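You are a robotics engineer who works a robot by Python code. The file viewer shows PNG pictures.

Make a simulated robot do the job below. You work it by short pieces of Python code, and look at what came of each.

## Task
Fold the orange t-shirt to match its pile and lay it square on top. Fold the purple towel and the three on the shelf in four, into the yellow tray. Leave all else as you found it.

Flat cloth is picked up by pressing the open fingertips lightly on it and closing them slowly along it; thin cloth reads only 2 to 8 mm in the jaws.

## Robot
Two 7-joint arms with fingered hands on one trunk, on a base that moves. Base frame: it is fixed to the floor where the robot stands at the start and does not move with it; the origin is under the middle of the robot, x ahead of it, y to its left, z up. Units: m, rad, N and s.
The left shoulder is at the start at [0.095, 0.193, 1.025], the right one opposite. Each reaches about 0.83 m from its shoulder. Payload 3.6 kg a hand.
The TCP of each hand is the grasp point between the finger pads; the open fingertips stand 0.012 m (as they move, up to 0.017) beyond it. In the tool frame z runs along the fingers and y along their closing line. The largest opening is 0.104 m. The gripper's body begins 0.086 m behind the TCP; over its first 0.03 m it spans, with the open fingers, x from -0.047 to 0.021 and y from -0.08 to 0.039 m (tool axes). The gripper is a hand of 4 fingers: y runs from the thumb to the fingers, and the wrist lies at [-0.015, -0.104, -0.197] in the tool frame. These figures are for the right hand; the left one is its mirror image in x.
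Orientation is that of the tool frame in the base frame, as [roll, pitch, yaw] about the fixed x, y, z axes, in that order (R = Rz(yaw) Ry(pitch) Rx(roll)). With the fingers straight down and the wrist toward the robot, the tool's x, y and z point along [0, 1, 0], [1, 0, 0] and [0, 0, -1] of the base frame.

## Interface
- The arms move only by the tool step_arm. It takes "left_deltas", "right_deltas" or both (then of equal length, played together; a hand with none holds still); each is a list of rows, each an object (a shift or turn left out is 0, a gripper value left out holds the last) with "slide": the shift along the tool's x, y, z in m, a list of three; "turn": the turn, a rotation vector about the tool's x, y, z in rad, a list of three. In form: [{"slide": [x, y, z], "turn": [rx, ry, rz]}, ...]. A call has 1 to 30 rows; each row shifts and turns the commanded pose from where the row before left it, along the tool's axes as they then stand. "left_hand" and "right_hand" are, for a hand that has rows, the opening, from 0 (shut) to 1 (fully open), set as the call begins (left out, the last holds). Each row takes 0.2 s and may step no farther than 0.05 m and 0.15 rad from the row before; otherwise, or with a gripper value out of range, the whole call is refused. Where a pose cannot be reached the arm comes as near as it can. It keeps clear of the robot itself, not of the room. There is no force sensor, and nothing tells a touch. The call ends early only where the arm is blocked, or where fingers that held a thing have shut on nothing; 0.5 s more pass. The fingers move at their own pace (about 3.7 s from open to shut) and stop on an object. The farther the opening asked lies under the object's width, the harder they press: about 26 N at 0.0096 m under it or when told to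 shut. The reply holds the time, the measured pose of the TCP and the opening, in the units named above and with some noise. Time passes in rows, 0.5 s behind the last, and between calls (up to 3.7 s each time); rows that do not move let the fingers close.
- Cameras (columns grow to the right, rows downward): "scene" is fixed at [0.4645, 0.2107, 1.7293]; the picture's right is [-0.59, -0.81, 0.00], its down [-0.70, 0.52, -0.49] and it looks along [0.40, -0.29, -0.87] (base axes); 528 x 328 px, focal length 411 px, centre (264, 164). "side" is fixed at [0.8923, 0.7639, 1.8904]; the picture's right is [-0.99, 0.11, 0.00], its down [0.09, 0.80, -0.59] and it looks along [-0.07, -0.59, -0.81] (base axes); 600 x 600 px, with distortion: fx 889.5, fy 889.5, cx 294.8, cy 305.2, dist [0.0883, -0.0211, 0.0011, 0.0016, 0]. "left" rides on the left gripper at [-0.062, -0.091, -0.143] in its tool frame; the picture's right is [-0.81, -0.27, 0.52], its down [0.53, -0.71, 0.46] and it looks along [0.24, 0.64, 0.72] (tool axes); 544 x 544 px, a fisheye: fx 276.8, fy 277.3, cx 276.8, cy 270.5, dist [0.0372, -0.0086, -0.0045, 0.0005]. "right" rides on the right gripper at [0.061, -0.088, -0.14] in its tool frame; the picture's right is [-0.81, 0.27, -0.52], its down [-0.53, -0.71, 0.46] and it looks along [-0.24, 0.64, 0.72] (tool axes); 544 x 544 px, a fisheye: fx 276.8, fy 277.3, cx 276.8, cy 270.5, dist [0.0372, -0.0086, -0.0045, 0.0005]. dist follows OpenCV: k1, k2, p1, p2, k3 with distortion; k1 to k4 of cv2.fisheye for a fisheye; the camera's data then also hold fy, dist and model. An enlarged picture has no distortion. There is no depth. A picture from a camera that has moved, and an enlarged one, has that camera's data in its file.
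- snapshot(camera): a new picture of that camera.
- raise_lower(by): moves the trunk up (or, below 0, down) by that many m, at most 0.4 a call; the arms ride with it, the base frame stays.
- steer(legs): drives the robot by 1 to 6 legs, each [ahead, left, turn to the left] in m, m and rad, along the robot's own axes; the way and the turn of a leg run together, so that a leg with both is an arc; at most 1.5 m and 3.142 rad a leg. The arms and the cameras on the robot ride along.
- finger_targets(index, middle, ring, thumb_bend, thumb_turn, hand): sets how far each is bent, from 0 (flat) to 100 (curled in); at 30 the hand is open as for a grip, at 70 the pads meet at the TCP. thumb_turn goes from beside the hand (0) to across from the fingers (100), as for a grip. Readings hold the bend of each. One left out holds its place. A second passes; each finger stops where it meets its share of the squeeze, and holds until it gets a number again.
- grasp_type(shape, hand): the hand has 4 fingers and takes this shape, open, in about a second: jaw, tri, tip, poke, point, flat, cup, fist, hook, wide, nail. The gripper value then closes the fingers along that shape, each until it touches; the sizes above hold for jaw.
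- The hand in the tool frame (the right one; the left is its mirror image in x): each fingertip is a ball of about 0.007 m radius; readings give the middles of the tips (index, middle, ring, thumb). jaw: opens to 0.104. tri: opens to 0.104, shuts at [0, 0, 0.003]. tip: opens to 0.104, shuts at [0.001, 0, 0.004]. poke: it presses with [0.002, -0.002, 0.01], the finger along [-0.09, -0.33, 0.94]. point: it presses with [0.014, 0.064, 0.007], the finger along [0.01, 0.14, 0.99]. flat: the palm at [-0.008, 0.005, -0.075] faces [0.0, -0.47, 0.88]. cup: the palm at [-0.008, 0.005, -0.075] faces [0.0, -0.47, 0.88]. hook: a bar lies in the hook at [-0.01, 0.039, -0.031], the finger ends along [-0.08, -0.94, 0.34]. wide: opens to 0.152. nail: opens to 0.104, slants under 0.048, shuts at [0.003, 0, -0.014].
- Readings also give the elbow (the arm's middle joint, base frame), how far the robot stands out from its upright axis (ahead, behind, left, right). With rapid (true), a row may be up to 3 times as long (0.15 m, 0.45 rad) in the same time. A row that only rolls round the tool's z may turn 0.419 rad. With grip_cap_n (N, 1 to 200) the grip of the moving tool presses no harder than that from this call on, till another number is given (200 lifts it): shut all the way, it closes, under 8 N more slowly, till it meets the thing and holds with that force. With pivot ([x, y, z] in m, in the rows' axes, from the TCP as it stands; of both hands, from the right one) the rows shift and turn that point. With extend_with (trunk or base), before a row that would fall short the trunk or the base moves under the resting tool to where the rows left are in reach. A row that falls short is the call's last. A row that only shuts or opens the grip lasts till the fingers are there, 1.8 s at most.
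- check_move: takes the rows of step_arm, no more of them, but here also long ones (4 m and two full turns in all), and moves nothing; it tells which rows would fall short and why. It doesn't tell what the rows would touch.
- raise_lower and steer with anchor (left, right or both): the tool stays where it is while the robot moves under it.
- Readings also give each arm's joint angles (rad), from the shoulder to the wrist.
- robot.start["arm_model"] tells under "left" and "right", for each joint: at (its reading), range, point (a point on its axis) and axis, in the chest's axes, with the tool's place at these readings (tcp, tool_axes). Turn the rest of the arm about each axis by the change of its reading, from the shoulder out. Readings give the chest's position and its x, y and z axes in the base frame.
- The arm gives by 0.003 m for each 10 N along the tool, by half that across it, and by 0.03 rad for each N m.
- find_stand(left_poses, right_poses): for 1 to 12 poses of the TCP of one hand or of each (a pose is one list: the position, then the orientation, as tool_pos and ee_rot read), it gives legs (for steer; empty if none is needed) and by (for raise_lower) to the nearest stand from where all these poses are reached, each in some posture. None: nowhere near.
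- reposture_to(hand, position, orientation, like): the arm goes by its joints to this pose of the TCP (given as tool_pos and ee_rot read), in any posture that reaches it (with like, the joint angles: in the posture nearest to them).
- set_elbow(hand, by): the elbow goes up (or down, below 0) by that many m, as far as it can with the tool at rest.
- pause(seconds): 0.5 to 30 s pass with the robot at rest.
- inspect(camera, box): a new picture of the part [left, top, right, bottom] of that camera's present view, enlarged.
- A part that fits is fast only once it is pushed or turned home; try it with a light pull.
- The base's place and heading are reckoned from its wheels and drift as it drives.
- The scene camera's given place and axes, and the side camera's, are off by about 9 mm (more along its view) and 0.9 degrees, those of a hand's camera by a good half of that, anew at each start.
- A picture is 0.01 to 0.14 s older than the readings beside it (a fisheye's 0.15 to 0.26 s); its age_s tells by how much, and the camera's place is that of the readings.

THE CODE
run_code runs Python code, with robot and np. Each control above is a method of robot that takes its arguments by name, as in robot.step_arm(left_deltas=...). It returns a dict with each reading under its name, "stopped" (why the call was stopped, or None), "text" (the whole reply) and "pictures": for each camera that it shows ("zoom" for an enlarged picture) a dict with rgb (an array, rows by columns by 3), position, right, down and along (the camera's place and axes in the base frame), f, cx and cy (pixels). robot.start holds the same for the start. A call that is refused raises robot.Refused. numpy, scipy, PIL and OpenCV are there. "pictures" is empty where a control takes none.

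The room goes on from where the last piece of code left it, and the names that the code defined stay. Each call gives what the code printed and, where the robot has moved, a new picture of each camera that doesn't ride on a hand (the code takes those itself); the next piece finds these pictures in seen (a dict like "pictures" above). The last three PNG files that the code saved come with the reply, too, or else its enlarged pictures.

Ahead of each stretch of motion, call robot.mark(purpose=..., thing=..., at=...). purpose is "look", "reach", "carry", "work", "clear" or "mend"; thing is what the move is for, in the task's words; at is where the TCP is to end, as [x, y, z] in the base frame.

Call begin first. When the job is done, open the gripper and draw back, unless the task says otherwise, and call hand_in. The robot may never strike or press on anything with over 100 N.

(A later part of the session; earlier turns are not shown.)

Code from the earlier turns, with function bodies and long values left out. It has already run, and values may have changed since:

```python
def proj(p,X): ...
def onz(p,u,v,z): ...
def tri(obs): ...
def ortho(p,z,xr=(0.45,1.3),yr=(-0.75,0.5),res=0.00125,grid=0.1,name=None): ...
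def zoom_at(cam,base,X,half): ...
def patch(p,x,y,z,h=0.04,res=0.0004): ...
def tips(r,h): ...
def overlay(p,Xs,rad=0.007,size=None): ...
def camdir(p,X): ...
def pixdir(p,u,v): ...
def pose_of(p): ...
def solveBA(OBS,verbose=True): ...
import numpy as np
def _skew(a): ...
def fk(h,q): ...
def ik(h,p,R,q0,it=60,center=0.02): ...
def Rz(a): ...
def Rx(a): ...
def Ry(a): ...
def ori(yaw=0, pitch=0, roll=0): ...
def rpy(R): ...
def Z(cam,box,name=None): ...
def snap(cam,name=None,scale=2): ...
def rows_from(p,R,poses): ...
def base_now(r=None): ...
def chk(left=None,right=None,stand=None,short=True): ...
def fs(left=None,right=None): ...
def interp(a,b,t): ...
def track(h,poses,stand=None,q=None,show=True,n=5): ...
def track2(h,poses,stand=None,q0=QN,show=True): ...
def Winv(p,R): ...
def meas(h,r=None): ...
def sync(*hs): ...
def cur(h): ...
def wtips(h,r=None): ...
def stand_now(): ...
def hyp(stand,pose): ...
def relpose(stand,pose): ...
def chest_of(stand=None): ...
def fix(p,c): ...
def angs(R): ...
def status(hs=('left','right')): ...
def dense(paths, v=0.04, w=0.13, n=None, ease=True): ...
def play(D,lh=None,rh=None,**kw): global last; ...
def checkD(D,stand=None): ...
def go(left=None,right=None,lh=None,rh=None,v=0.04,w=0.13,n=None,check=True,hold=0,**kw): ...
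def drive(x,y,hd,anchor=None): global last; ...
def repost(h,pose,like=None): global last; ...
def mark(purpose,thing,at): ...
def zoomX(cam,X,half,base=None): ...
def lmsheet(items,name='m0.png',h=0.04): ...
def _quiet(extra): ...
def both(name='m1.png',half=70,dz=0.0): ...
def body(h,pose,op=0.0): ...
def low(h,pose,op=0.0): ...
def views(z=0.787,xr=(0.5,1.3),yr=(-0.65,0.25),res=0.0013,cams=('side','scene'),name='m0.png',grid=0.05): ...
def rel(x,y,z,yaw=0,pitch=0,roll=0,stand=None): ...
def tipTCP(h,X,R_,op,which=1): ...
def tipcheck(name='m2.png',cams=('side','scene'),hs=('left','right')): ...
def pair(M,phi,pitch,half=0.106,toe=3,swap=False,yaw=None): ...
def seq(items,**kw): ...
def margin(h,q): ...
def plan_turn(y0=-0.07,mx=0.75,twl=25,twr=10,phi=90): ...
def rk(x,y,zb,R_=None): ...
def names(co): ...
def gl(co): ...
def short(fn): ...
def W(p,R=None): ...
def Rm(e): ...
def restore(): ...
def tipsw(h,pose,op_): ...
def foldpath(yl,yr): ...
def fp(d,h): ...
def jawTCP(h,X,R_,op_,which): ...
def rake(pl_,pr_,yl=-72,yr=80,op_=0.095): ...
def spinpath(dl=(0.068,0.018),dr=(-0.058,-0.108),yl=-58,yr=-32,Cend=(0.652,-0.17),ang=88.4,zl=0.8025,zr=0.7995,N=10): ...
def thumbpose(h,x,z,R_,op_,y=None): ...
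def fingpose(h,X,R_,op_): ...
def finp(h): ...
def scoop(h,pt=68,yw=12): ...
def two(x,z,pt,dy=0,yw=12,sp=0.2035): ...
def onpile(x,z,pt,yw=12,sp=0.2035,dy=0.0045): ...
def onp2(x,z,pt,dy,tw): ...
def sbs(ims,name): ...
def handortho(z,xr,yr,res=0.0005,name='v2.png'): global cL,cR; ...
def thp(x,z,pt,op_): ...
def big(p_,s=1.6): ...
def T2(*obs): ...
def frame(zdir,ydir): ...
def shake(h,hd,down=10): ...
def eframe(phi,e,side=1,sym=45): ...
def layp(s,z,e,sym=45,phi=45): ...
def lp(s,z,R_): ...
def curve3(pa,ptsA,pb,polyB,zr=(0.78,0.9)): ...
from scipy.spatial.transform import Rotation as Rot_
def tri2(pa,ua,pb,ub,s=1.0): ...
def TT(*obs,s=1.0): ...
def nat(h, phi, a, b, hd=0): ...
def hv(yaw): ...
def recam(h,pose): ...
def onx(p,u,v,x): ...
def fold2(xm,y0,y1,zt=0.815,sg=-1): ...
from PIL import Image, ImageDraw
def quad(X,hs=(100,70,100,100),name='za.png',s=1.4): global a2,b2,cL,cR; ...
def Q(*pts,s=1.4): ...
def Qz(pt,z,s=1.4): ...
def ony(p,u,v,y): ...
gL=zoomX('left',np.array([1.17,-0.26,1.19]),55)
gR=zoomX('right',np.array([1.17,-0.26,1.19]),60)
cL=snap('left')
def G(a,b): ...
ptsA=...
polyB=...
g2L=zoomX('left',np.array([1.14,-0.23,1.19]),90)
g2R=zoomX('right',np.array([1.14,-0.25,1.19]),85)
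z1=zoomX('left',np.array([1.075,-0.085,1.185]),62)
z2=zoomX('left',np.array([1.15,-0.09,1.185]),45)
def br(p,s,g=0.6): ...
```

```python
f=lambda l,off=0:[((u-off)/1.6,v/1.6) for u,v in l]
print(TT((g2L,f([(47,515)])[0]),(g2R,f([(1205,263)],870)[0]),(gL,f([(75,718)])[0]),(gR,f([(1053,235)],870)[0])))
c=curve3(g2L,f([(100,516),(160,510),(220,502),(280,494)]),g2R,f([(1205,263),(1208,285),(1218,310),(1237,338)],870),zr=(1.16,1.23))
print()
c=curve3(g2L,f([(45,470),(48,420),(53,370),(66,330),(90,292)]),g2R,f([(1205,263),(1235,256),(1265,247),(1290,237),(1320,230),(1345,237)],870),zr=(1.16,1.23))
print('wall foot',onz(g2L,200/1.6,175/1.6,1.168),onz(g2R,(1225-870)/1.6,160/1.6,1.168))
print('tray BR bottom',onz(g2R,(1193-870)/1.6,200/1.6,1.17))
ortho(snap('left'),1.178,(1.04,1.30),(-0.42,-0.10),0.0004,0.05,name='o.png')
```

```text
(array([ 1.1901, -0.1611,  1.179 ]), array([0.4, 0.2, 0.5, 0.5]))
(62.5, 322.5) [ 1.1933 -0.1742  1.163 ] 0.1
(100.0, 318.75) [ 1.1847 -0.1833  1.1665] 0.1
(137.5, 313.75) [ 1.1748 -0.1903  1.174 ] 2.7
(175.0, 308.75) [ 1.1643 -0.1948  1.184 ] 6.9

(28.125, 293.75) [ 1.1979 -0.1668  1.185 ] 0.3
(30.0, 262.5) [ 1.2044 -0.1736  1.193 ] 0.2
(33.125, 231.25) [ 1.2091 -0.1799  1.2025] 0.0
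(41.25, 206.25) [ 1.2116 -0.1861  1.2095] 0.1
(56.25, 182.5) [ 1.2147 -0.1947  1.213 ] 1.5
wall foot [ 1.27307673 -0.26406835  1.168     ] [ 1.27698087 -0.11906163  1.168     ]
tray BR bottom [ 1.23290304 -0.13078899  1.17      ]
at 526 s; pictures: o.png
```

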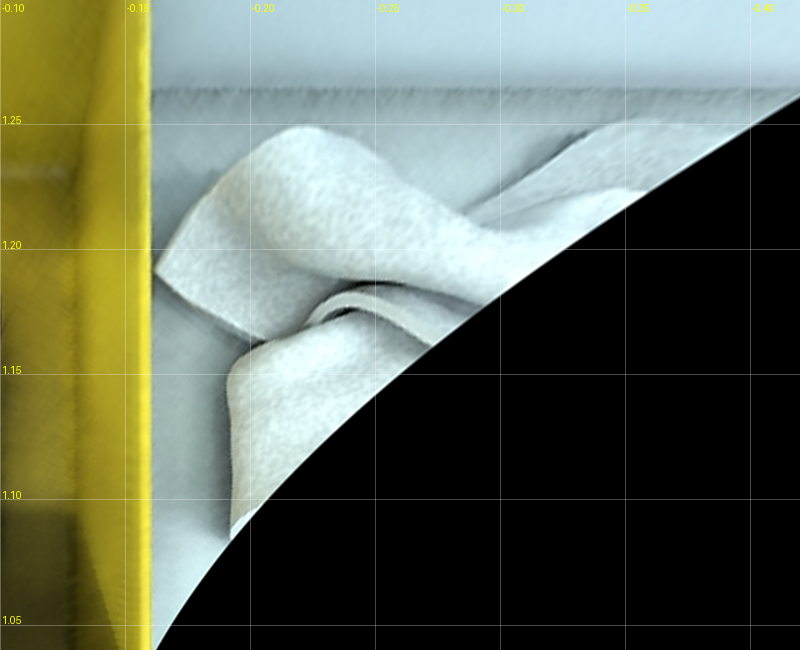

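```python
def Rx_(d): return Rot_.from_euler('x',d,degrees=True).as_matrix()
def Rz_(d): return Rot_.from_euler('z',d,degrees=True).as_matrix()
def tilt(yaw,pitch,rho): return Rz_(yaw)@Rx_(rho)@ori(0,pitch,0)
def cloud(h,pose,op=0.03):
    P,R_=pose; s=1 if h=='left' else -1; a=op/2+0.007
    pts={'index':((-0.006,a,0.004),0.008),'middle':((0.011,a,0.004),0.008),'ring':((0.028,a,0.0),0.008),'thumb':((0,-a,0.003),0.008),
     'thumbIP':((0,-a*0.8-0.016,-0.018),0.011),'thumbMP':((0,-a*0.4-0.04,-0.05),0.016),'thumbbase':((0,-0.063,-0.095),0.017),
     'ringPIP':((0.033,a*0.6+0.022,-0.04),0.011),'indexPIP':((-0.009,a*0.6+0.022,-0.04),0.011),'ringK':((0.036,0.028,-0.085),0.012),'indexK':((-0.011,0.028,-0.085),0.012),
     'heel':((0.03,-0.04,-0.12),0.018),'cuff':((0.015,-0.075,-0.15),0.04),'wrist':((0.015,-0.104,-0.197),0.055),'cam':((-0.062,-0.091,-0.143),0.022)}
    return {k:(P+R_@(np.array(v[0])*[s,1,1]),v[1]) for k,v in pts.items()}
BOX={'tray':((1.028,-0.131,1.168),(1.226,0.071,1.277)),'shelf':((1.014,-0.95,1.156),(1.3,0.08,1.168)),'wall':((1.274,-2,0),(2,2,3)),'table':((0.555,-0.618,0.74),(1.3,0.4,0.781)),'pile':((0.57,0.07,0.78),(0.93,0.36,0.847))}
def clear(h,pose,op=0.03,skip=()):
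    out={}
    for bn,(lo,hi) in BOX.items():
        if bn in skip: continue
        best=min(((np.linalg.norm(np.maximum(0,np.maximum(np.array(lo)-p,p-np.array(hi))))-r),k) for k,(p,r) in cloud(h,pose,op).items())
        if best[0]<0.05: out[bn]=(round(best[0],3),best[1])
    return out
Rg=tilt(10,48,-33); Pg=np.array([1.103,-0.197,1.198])
print(np.round(angs(Rg)),{k:np.round(v[0],3) for k,v in cloud('left',(Pg,Rg),0.028).items() if k in('index','middle','ring','thumb','thumbIP')})
Lp=[(np.array([1.15,-0.04,1.315]),ori(0,14,0)),(np.array([1.10,-0.13,1.335]),tilt(5,28,-10)),(np.array([1.065,-0.205,1.30]),tilt(10,42,-26)),(Pg+[-0.045,-0.008,0.022],Rg)]
for p in Lp+[(Pg,Rg)]: print(clear('left',p,0.028))
Rp_=[(np.array([0.93,-0.42,1.31]),ori(25,25,0)),(np.array([0.99,-0.43,1.27]),ori(50,30,0))]
print(chk(Lp+[(Pg,Rg)],Rp_+[Rp_[-1]]*3))
track2('left',Lp+[(Pg,Rg)]); track2('right',Rp_)
```

```text
[ 41.  39. -44.] {'index': array([ 1.119, -0.192,  1.212]), 'middle': array([ 1.117, -0.178,  1.203]), 'ring': array([ 1.111, -0.163,  1.196]), 'thumb': array([ 1.093, -0.209,  1.183]), 'thumbIP': array([ 1.069, -0.21 ,  1.188])}
{'tray': (np.float64(0.022), 'thumb')}
{'tray': (np.float64(0.038), 'thumb')}
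{'tray': (np.float64(0.039), 'ring')}
{'tray': (np.float64(0.009), 'ringPIP'), 'shelf': (np.float64(0.029), 'thumb')}
{'tray': (np.float64(-0.01), 'ringK'), 'shelf': (np.float64(0.007), 'thumb')}
every row is in reach
left [ 1.15 -0.04  1.32] err 0.000 [ 1.82  0.5  -1.14  1.1   0.97 -1.27  0.54] elbow [0.77 0.09 1.35] wrist [ 1.   -0.02  1.48]
left [ 1.1  -0.13  1.34] err 0.000 [ 1.72  0.54 -1.12  1.62  0.64 -1.38  1.14] elbow [0.77 0.1  1.33] wrist [ 0.91 -0.11  1.46]
left [ 1.06 -0.2   1.3 ] err 0.000 [ 1.46  0.4  -1.11  1.88  0.07 -1.57  1.62] elbow [0.78 0.06 1.25] wrist [ 0.85 -0.19  1.36]
left [ 1.06 -0.2   1.22] err 0.000 [ 1.03  0.31 -0.96  1.92 -0.4  -1.44  1.64] elbow [0.73 0.04 1.13] wrist [ 0.84 -0.2   1.26]
left [ 1.1 -0.2  1.2] err 0.000 [ 0.91  0.2  -0.77  1.73 -0.49 -1.2   1.53] elbow [0.72 0.01 1.1 ] wrist [ 0.88 -0.19  1.24]
right [ 0.93 -0.42  1.31] err 0.000 [ 1.62  1.25 -0.98  2.18  1.31 -1.06  0.57] elbow [ 0.61 -0.71  1.32] wrist [ 0.78 -0.51  1.44]
right [ 0.99 -0.43  1.27] err 0.000 [ 1.32  1.12 -0.81  1.73  1.88 -0.9  -0.41] elbow [ 0.64 -0.69  1.27] wrist [ 0.88 -0.58  1.39]
at 526 s; pictures: scene, side
```

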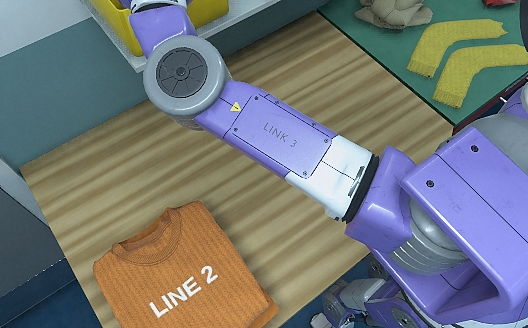

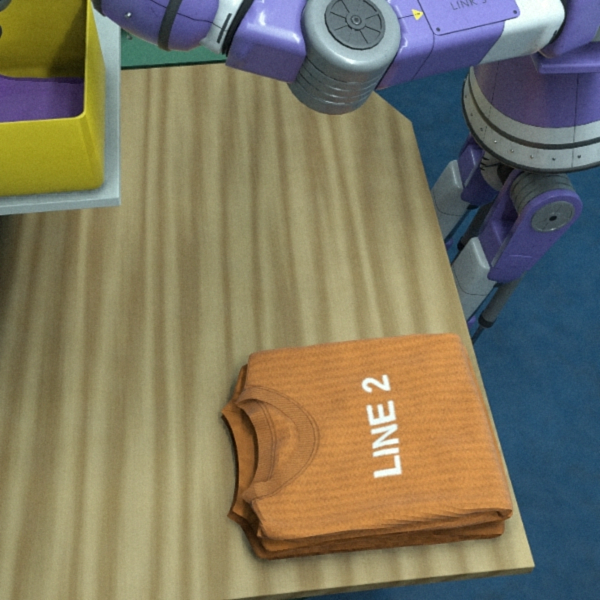

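```python
Pg=np.array([1.103,-0.199,1.199])
for yw in (5,12,18):
  for pt in (48,58):
    for rho in (0,-12,-22):
        c=clear('left',(Pg,tilt(yw,pt,rho)),0.028); print(yw,pt,rho,{k:(float(v[0]),v[1]) for k,v in c.items()})
```

```text
5 48 0 {'tray': (0.024, 'ringK'), 'shelf': (0.005, 'thumb')}
5 48 -12 {'tray': (0.009, 'ringK'), 'shelf': (0.006, 'thumb')}
5 48 -22 {'tray': (-0.002, 'ringK'), 'shelf': (0.007, 'thumb')}
5 58 0 {'tray': (0.025, 'ringK'), 'shelf': (0.0, 'thumbMP')}
5 58 -12 {'tray': (0.012, 'ringK'), 'shelf': (0.001, 'thumbMP')}
5 58 -22 {'tray': (0.002, 'ringK'), 'shelf': (0.002, 'thumbMP')}
12 48 0 {'tray': (0.026, 'ringPIP'), 'shelf': (0.005, 'thumb')}
12 48 -12 {'tray': (0.015, 'ringK'), 'shelf': (0.006, 'thumb')}
12 48 -22 {'tray': (0.004, 'ringK'), 'shelf': (0.007, 'thumb')}
12 58 0 {'tray': (0.028, 'ringPIP'), 'shelf': (0.0, 'thumbMP')}
12 58 -12 {'tray': (0.018, 'ringPIP'), 'shelf': (0.001, 'thumbMP')}
12 58 -22 {'tray': (0.01, 'ringK'), 'shelf': (0.002, 'thumbMP')}
18 48 0 {'tray': (0.028, 'ringPIP'), 'shelf': (0.005, 'thumb')}
18 48 -12 {'tray': (0.018, 'ringPIP'), 'shelf': (0.006, 'thumb')}
18 48 -22 {'tray': (0.01, 'ringK'), 'shelf': (0.007, 'thumb')}
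18 58 0 {'tray': (0.03, 'ring'), 'shelf': (0.0, 'thumbMP')}
18 58 -12 {'tray': (0.021, 'ringPIP'), 'shelf': (0.001, 'thumbMP')}
18 58 -22 {'tray': (0.015, 'ringPIP'), 'shelf': (0.002, 'thumbMP')}
at 526 s; pictures: none, as the robot has not moved
```

```python
Rg=tilt(14,50,-13); Pg=np.array([1.103,-0.200,1.199])
Lp=[(np.array([1.15,-0.04,1.318]),ori(0,14,0)),(np.array([1.10,-0.13,1.335]),tilt(5,28,-5)),(np.array([1.065,-0.205,1.30]),tilt(11,43,-10)),(Pg+[-0.045,-0.012,0.018],Rg)]
for p in Lp: print(clear('left',p,0.028))
Rp_=[(np.array([0.93,-0.37,1.325]),ori(15,18,0)),(np.array([0.94,-0.41,1.31]),ori(26,23,0)),(np.array([0.96,-0.43,1.29]),ori(38,27,0)),(np.array([0.99,-0.43,1.275]),ori(50,30,0))]
mark('reach','grey towel',list(Lp[-1][0]))
ok=go(left=Lp,right=Rp_,lh=0.27,v=0.035)
status()
zl=zoomX('left',np.array([1.10,-0.205,1.19]),70); zr=zoomX('right',np.array([1.10,-0.205,1.19]),45)
sbs([big(zl,1.6),big(zr,1.6)],'za.png')
cR=snap('right','r.png'); cL=snap('left','l.png')
```

```text
{'tray': (np.float64(0.025), 'thumb')}
{'tray': (np.float64(0.038), 'thumb')}
{'tray': (np.float64(0.045), 'ring')}
{'tray': (np.float64(0.029), 'ringPIP'), 'shelf': (np.float64(0.023), 'thumb')}
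t 528.5 stopped None stand [ 0.481 -0.23  -0.115] trunk [-0.533, 0.004]
  left [ 1.0599 -0.2121  1.2168] [ 28.9  48.3 -19.4] err [ 1.9 -0.1 -0.2] open 0.0279 bend [59.0, 60.0, 59.0, 59.0, 100.0] tipz [1.2251 1.2203 1.2198 1.1919] q [ 1.57  0.34 -1.57  1.82 -0.09 -1.71  1.81] elb [0.79 0.04 1.27]
  right [ 0.9916 -0.4295  1.2748] [49.8 30.2  0.2] err [ 1.6  0.5 -0.2] open 0.0391 bend [55.0, 54.0, 54.0, 55.0, 100.0] tipz [1.2778 1.2772 1.2807 1.2511] q [ 1.25  1.08 -0.68  1.73  1.82 -0.96 -0.38] elb [ 0.65 -0.68  1.26]
at 528 s; pictures: scene, side, za.png, r.png, l.png
```

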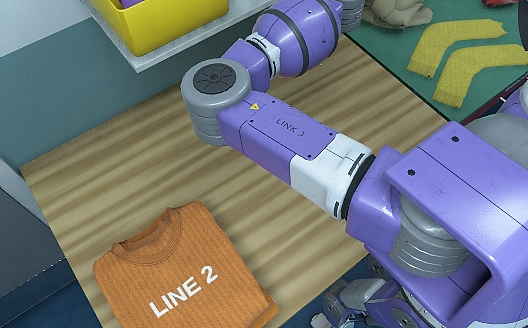

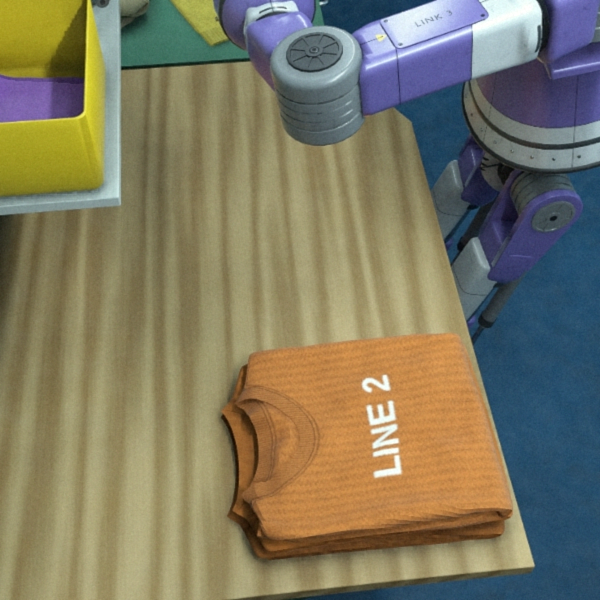

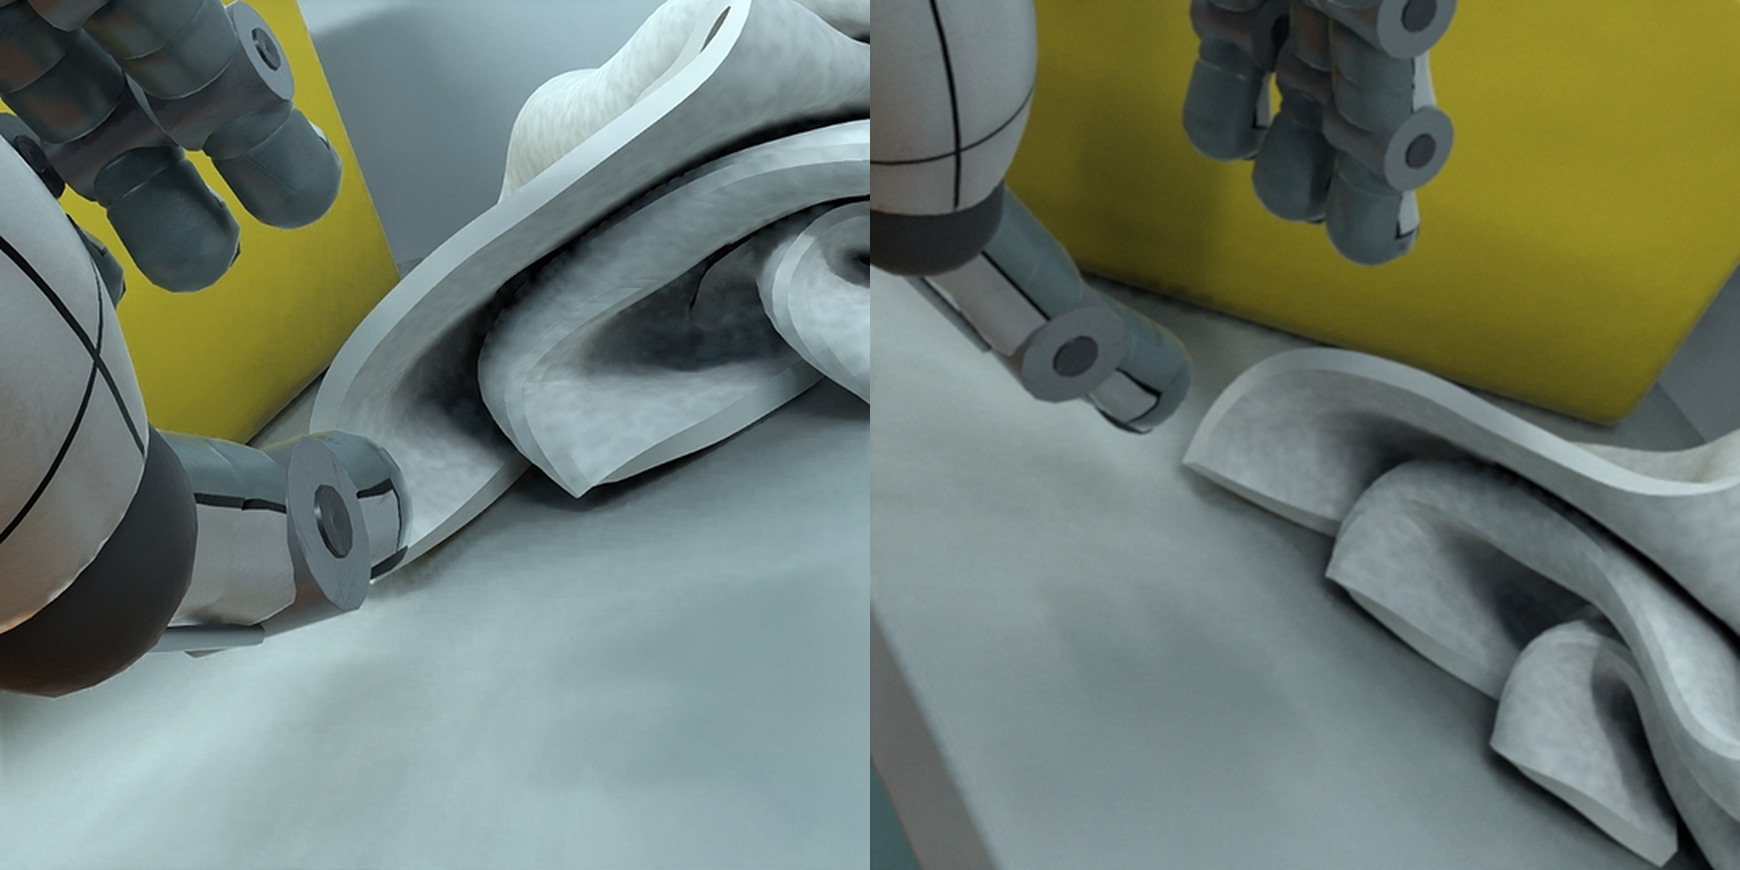

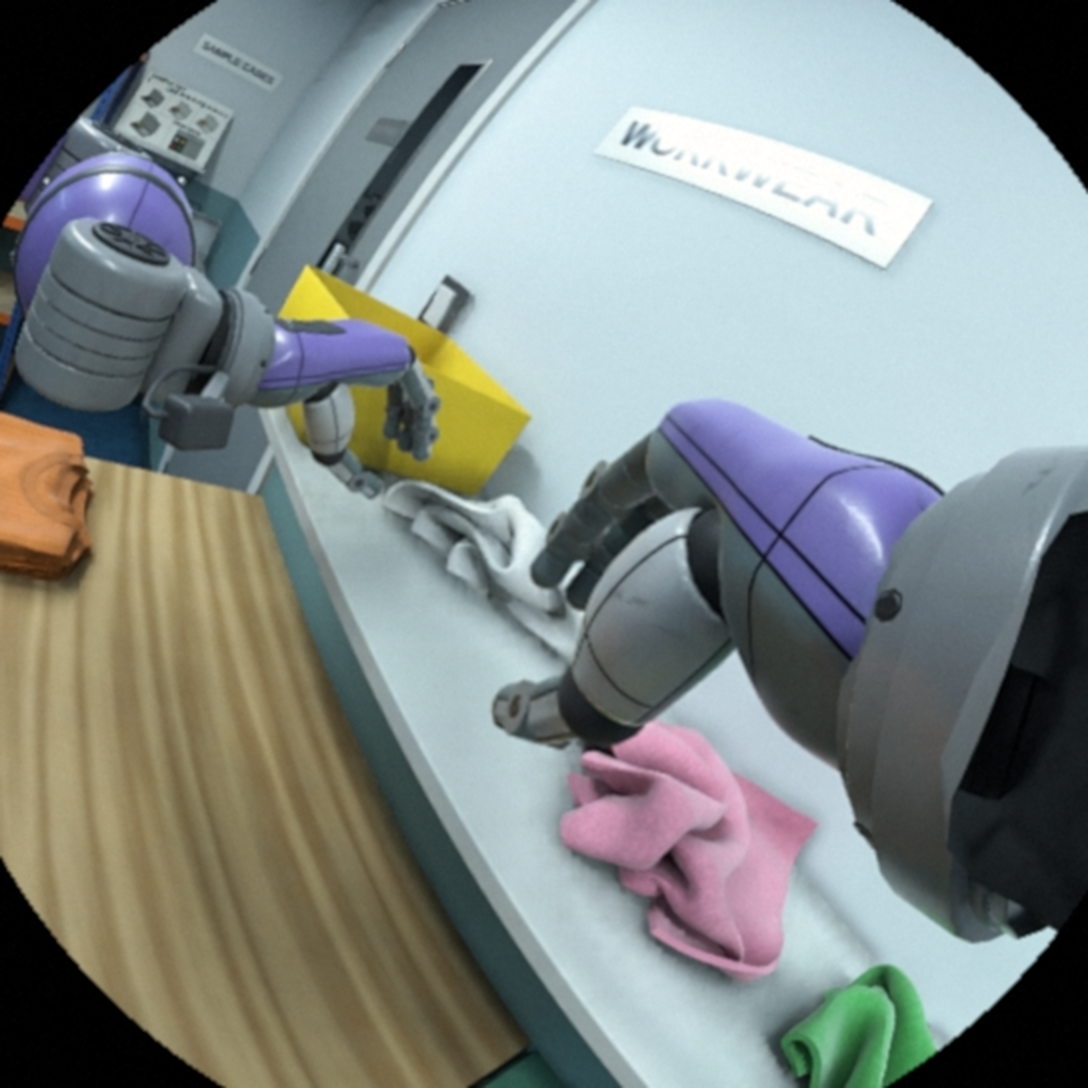

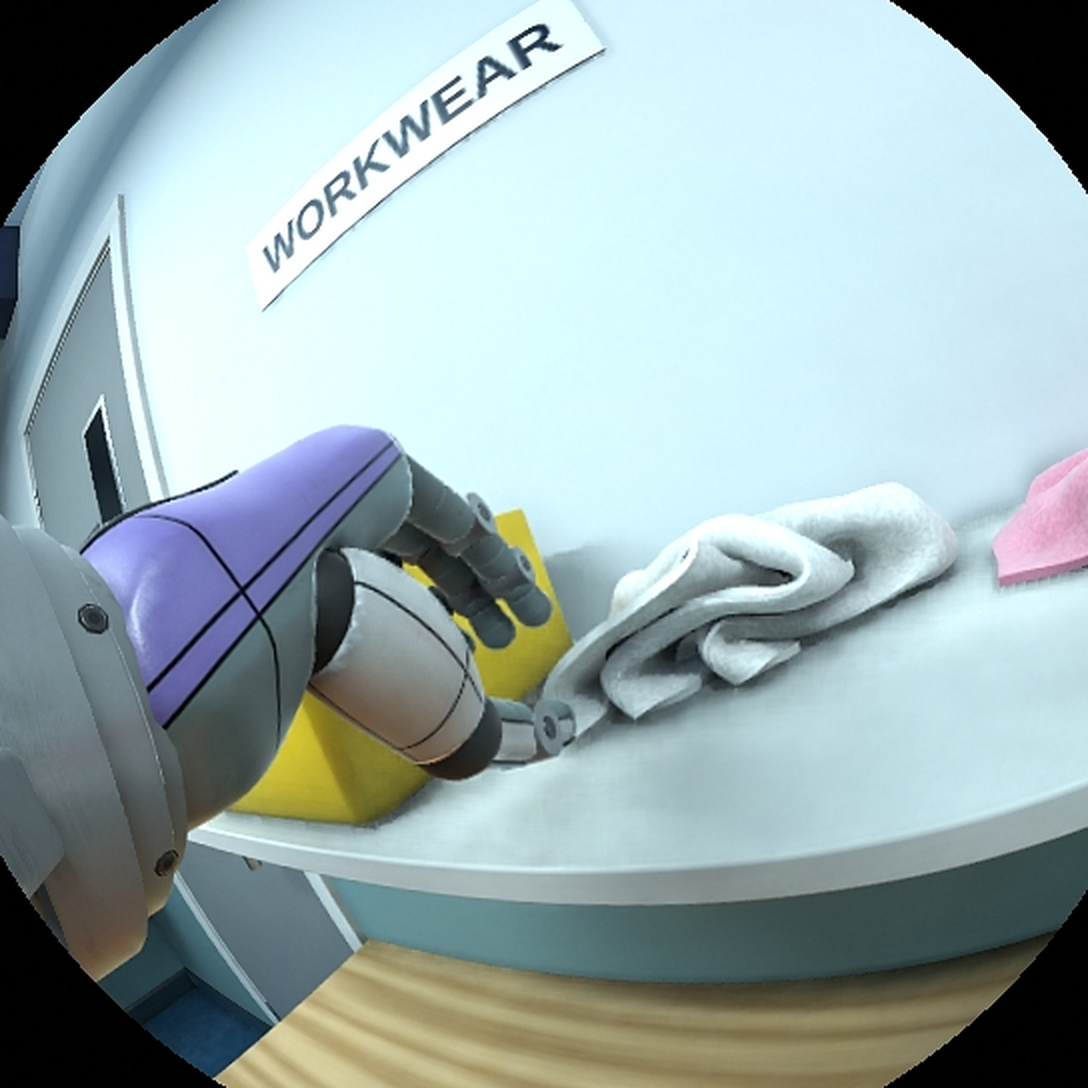

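```python
g=lambda a,b: TT((zl,f([a])[0]),(zr,f([b],870)[0]))
print('G2',g((372,583),(1183,462)))
print('G3',g((578,497),(1325,576)))
c=curve3(zr,f([(1195,435),(1222,395),(1260,363),(1320,355),(1400,372),(1470,405)],870),zl,f([(372,583),(330,500),(318,425),(330,380),(375,322),(430,268),(500,215),(580,165),(660,105)]),zr=(1.165,1.24))
print()
c=curve3(zr,f([(1338,530),(1360,490),(1400,465)],870),zl,f([(578,497),(520,455),(487,405),(480,360),(500,310),(560,255)]),zr=(1.165,1.24))
print(wtips('left'))
pR=zoomX('right',np.array([1.17,-0.53,1.19]),90); big(pR,1.6).save('zb.png')
```

```text
G2 (array([ 1.0805, -0.1978,  1.1743]), array([1.1, 1.1]))
G3 (array([ 1.0985, -0.2226,  1.1736]), array([1., 1.]))
(203.125, 271.875) [ 1.0791 -0.1982  1.1815] 0.5
(220.0, 246.875) [ 1.079  -0.1987  1.1905] 0.7
(243.75, 226.875) [ 1.0786 -0.2032  1.2005] 0.1
(281.25, 221.875) [ 1.0807 -0.2123  1.2095] 8.0
(331.25, 232.5) [ 1.1143 -0.1914  1.2005] 9.0
(375.0, 253.125) [ 1.1665 -0.154   1.1795] 0.0

(292.5, 331.25) [ 1.1027 -0.214   1.179 ] 0.9
(306.25, 306.25) [ 1.1038 -0.2117  1.1865] 0.2
(331.25, 290.625) [ 1.1054 -0.215   1.195 ] 0.1
[[ 1.0762728  -0.21041772  1.23209972]
 [ 1.0728165  -0.19485967  1.22729024]
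 [ 1.06596224 -0.18009709  1.22681564]
 [ 1.04930698 -0.21875668  1.1988641 ]]
at 528 s; pictures: zb.png
```

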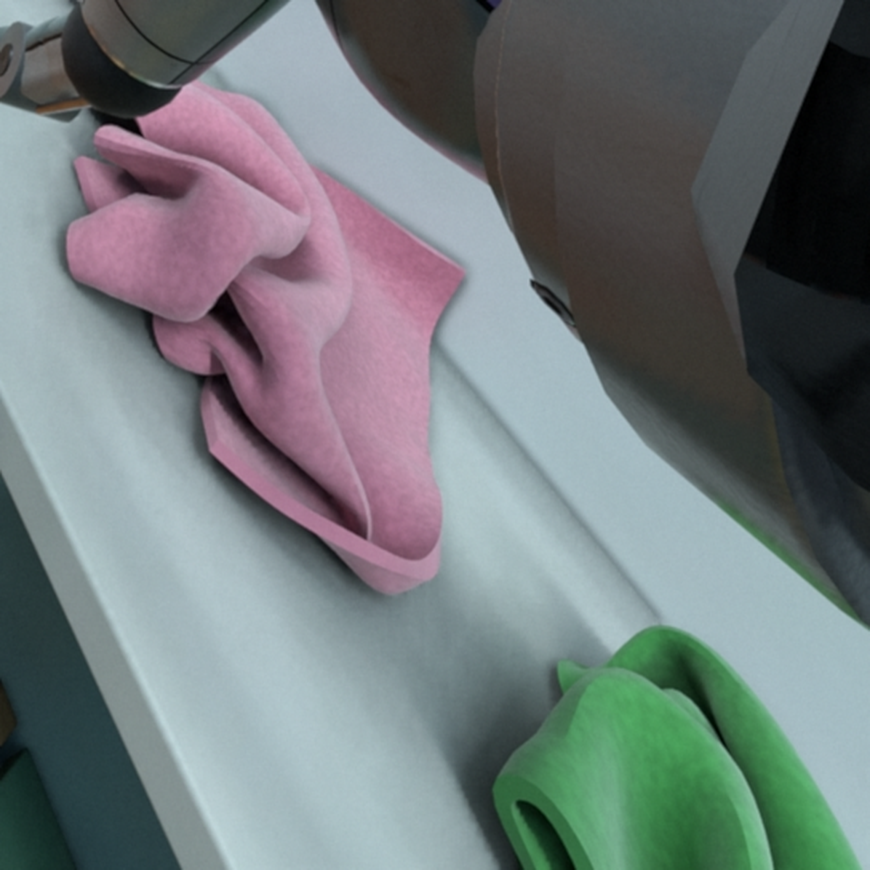

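```python
R1=tilt(15,50,-12); R2=tilt(17,49,-10)
P1=np.array([1.092,-0.2075,1.183])-R1@np.array([0,-0.021,0.003]); P2=np.array([1.094,-0.196,1.190])-R2@np.array([0,-0.008,0.003])
print(P1,P2,clear('left',(P1,R1),0.028),clear('left',(P2,R2),0.0))
mark('reach','grey towel',list(P2))
ok=go(left=[(P1+[-0.022,-0.004,0.002],R1),(P1-[0.0015,0,0],R1)],v=0.01)
status(['left'])
zl=zoomX('left',np.array([1.10,-0.205,1.19]),70); zr=zoomX('right',np.array([1.10,-0.205,1.19]),40)
sbs([big(zl,1.4),big(zr,1.4)],'zb.png')
```

```text
[ 1.10184933 -0.20098316  1.20062162] [ 1.09644749 -0.19379801  1.19788423] {'tray': (np.float64(0.019), 'ringPIP'), 'shelf': (np.float64(0.007), 'thumb')} {'tray': (np.float64(0.017), 'ringPIP'), 'shelf': (np.float64(0.014), 'thumbMP')}
t 530.2 stopped None stand [ 0.481 -0.23  -0.115] trunk [-0.533, 0.004]
  left [ 1.1019 -0.201   1.1999] [ 29.1  48.5 -18.3] err [ 1.6 -0.  -0.7] open 0.0279 bend [59.0, 60.0, 59.0, 59.0, 100.0] tipz [1.2082 1.2036 1.2033 1.1749] q [ 1.56  0.32 -1.59  1.65 -0.1  -1.58  1.84] elb [0.79 0.04 1.26]
at 530 s; pictures: scene, side, zb.png
```

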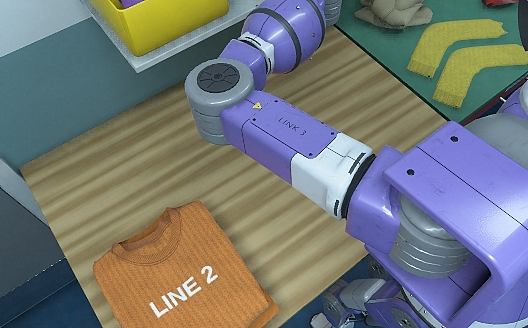

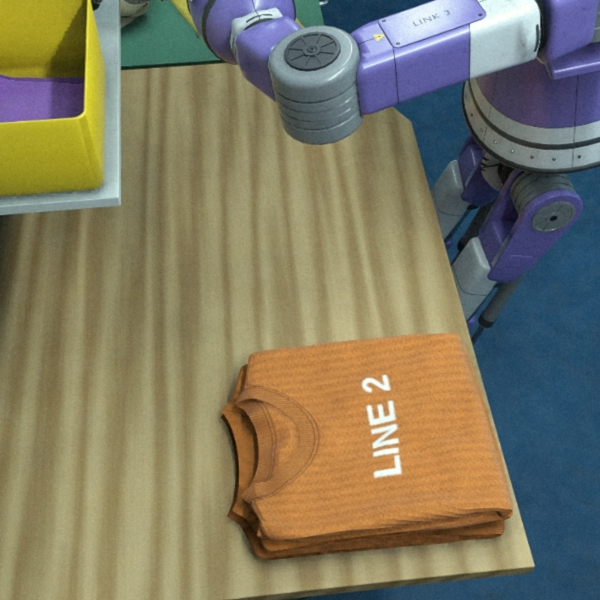

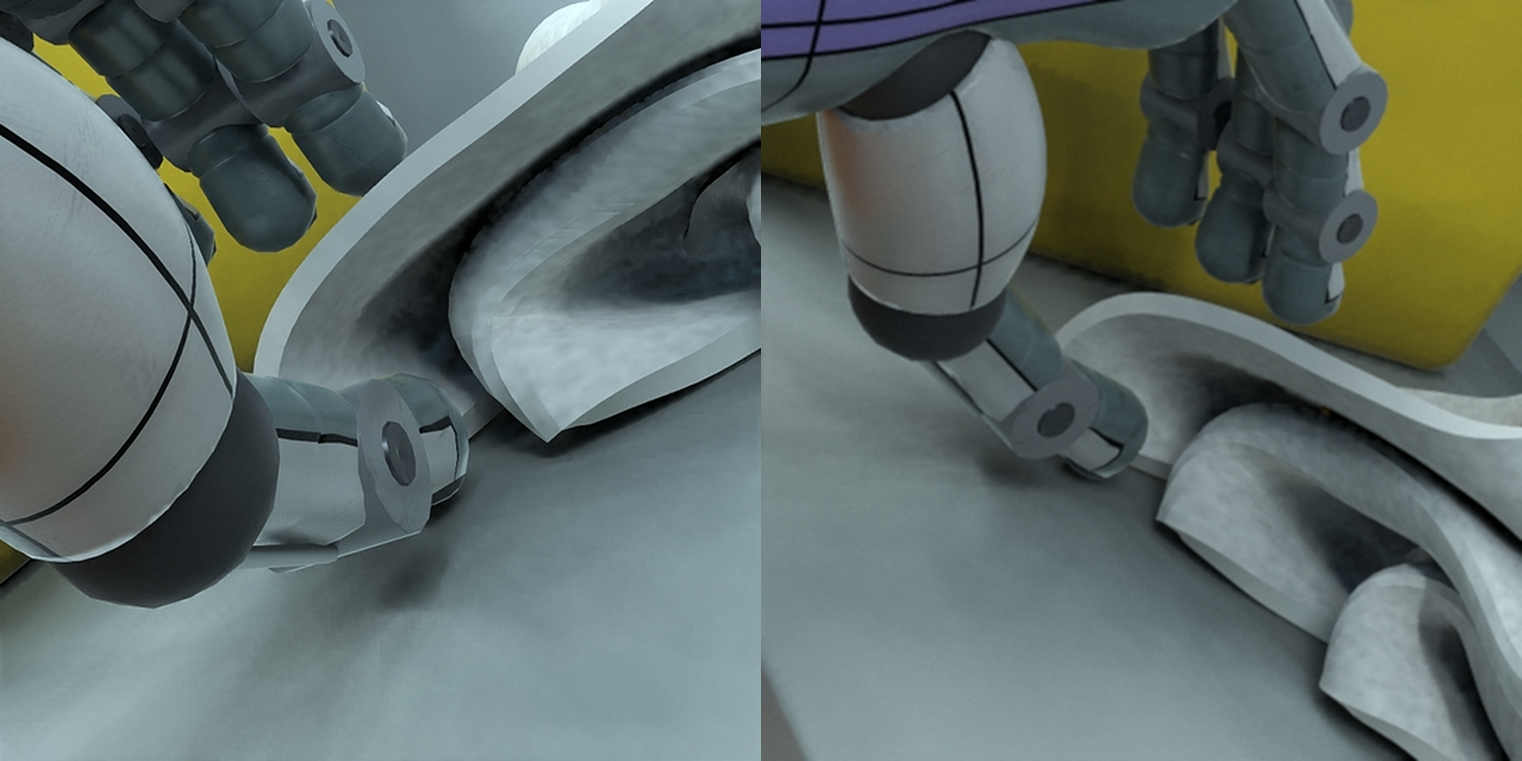

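```python
P2=np.array([1.100,-0.196,1.190])-R2@np.array([0,-0.008,0.003])
print(clear('left',(P2,R2),0.0))
ok=go(left=[(P2,R2)],lh=0.0,n=4,hold=4)
status(['left'])
mark('carry','grey towel',[1.075,-0.215,1.25])
ok=go(left=[(np.array([1.075,-0.215,1.25]),tilt(14,52,-5))],v=0.015)
status(['left'])
zl=zoomX('left',np.array([1.09,-0.215,1.23]),110); zr=zoomX('right',np.array([1.11,-0.22,1.22]),75)
sbs([big(zl,1.6),big(zr,1.6)],'zb.png')
```

```text
{'tray': (np.float64(0.017), 'ringPIP'), 'shelf': (np.float64(0.014), 'thumbMP')}
t 532.2 stopped None stand [ 0.481 -0.23  -0.115] trunk [-0.533, 0.004]
  left [ 1.1041 -0.1945  1.1977] [ 28.3  47.9 -15.1] err [ 1.7 -0.7 -0.2] open 0.0 bend [69.0, 71.0, 72.0, 70.0, 100.0] tipz [1.1914 1.1876 1.1861 1.1806] q [ 1.56  0.32 -1.58  1.63 -0.07 -1.6   1.8 ] elb [0.79 0.04 1.26]
t 534.0 stopped None stand [ 0.481 -0.23  -0.115] trunk [-0.533, 0.004]
  left [ 1.0768 -0.2151  1.2496] [20.1 51.6 -7.6] err [ 1.8 -0.1 -0.4] open 0.0 bend [69.0, 71.0, 72.0, 70.0, 100.0] tipz [1.2429 1.2404 1.2405 1.2323] q [ 1.65  0.3  -1.58  1.74 -0.04 -1.68  1.67] elb [0.79 0.03 1.29]
at 534 s; pictures: scene, side, zb.png
```

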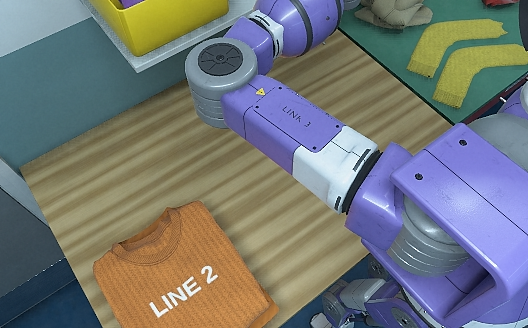

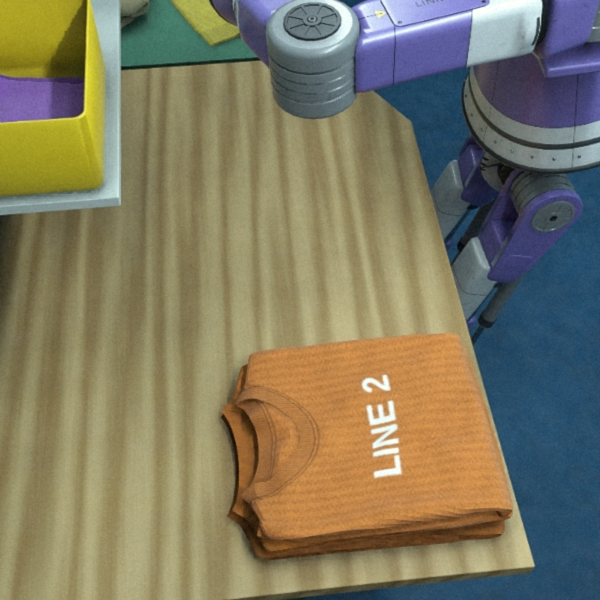

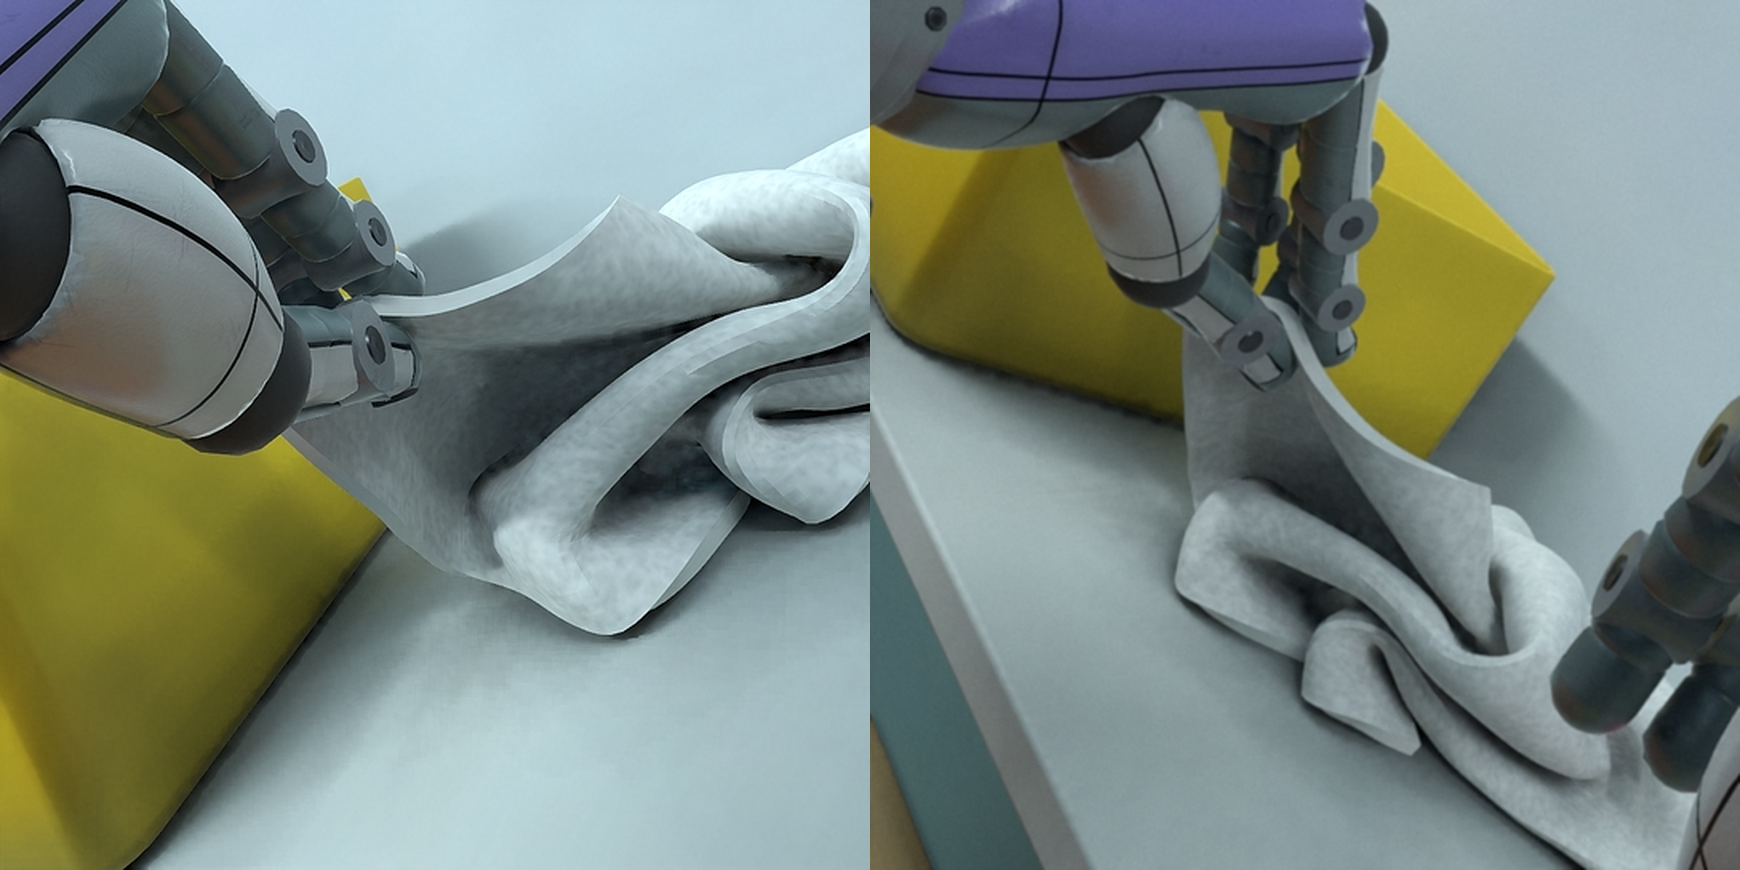

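```python
mark('carry','grey towel',[1.01,-0.215,1.385])
ok=go(left=[(np.array([1.04,-0.215,1.32]),tilt(8,50,0)),(np.array([1.01,-0.215,1.385]),tilt(0,48,0))],v=0.02)
status(['left'])
zl=zoomX('left',np.array([1.09,-0.23,1.25]),110); zr=zoomX('right',np.array([1.08,-0.22,1.27]),125)
sbs([big(zl,1.6),big(zr,1.6)],'zb.png')
```

```text
t 536.6 stopped None stand [ 0.481 -0.23  -0.115] trunk [-0.533, 0.004]
  left [ 1.0117 -0.2155  1.3851] [ 0.2 47.9 -0.1] err [ 1.7 -0.5  0.1] open 0.0 bend [69.0, 71.0, 72.0, 70.0, 100.0] tipz [1.3775 1.3765 1.3783 1.368 ] q [ 1.9   0.46 -1.34  2.    0.38 -1.61  1.36] elb [0.77 0.08 1.37]
at 537 s; pictures: scene, side, zb.png
```

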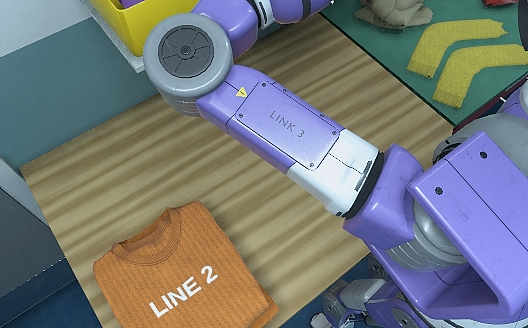

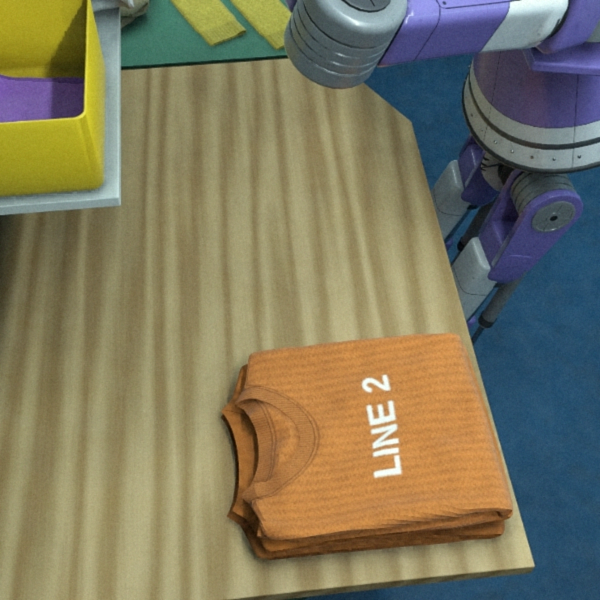

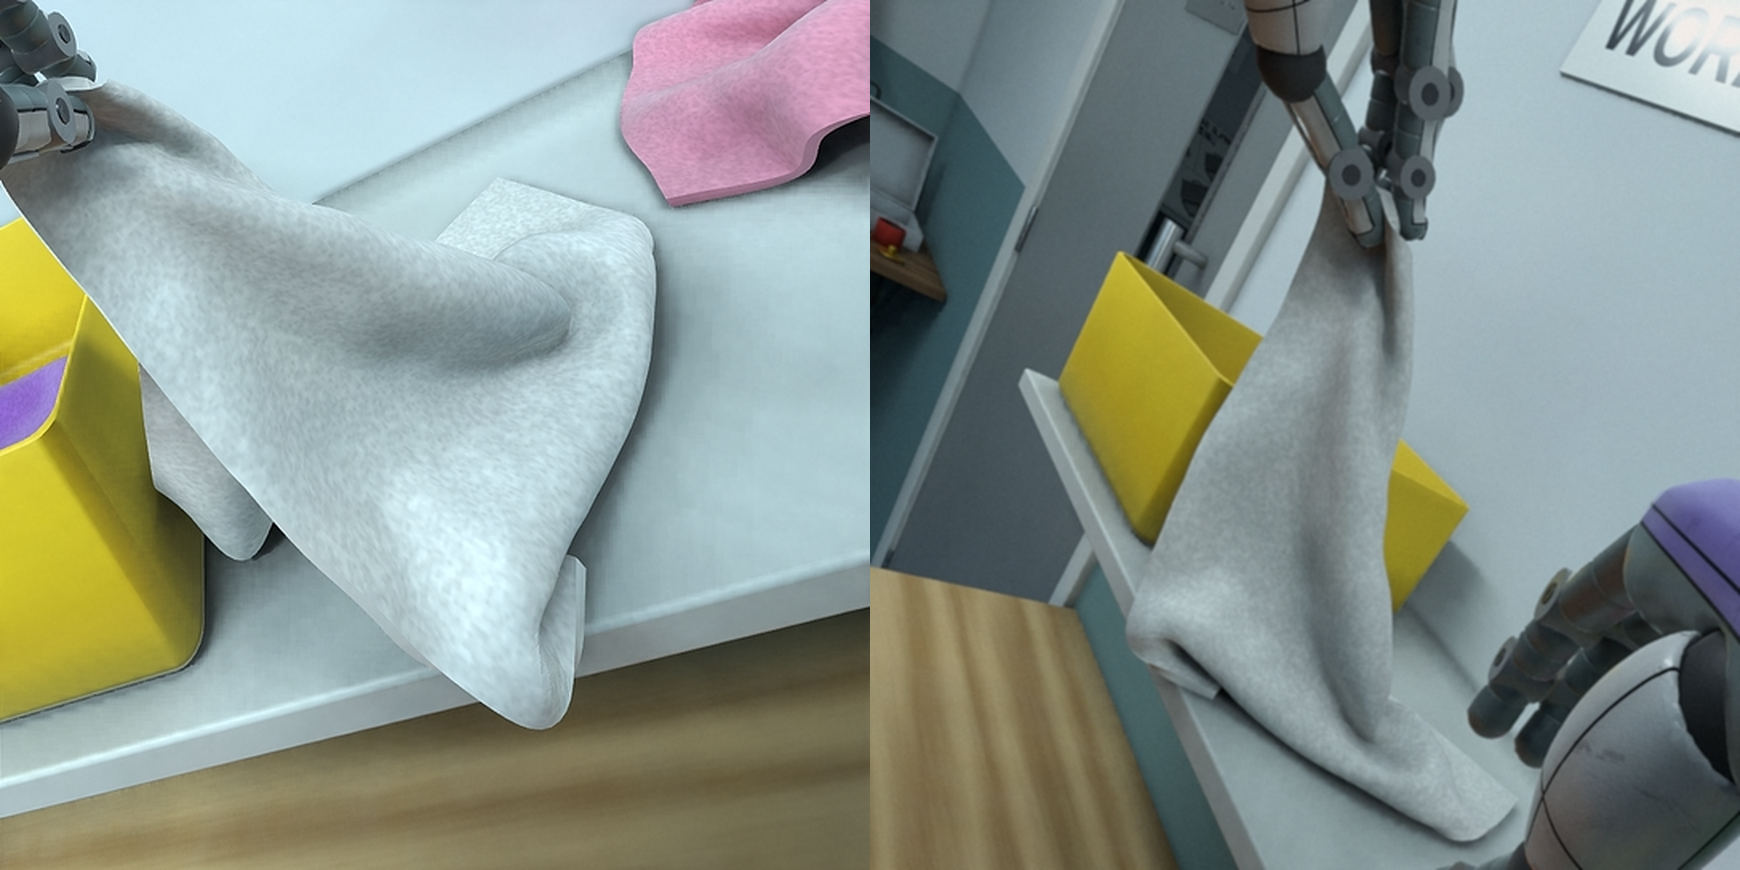

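```python
mark('carry','grey towel',[0.78,-0.31,1.205])
drive(0.247,-0.32,0)
last=robot.raise_lower(by=-0.18); sync('left'); sync('right')
status()
P0=meas('left')[0]
quad(P0+[0,0,-0.18],(150,100,120,130))
```

```text
t 541.9 stopped None stand [ 0.246 -0.314  0.286] trunk [-0.352, 0.184]
  left [ 0.7775 -0.306   1.2061] [-0.1 48.   0. ] err [0. 0. 0.] open 0.0 bend [69.0, 71.0, 72.0, 70.0, 100.0] tipz [1.1985 1.1975 1.1993 1.189 ] q [ 1.8   0.09 -0.71  2.21 -0.09 -1.97  0.67] elb [ 0.63 -0.12  1.04]
  right [ 0.7576 -0.5199  1.0958] [49.6 30.  -0. ] err [0. 0. 0.] open 0.0391 bend [55.0, 54.0, 54.0, 55.0, 100.0] tipz [1.0987 1.0982 1.1017 1.0722] q [ 1.31  1.07 -0.18  2.01  1.7  -1.14 -0.18] elb [ 0.45 -0.78  1.03]
at 543 s; pictures: scene, side, za.png
```

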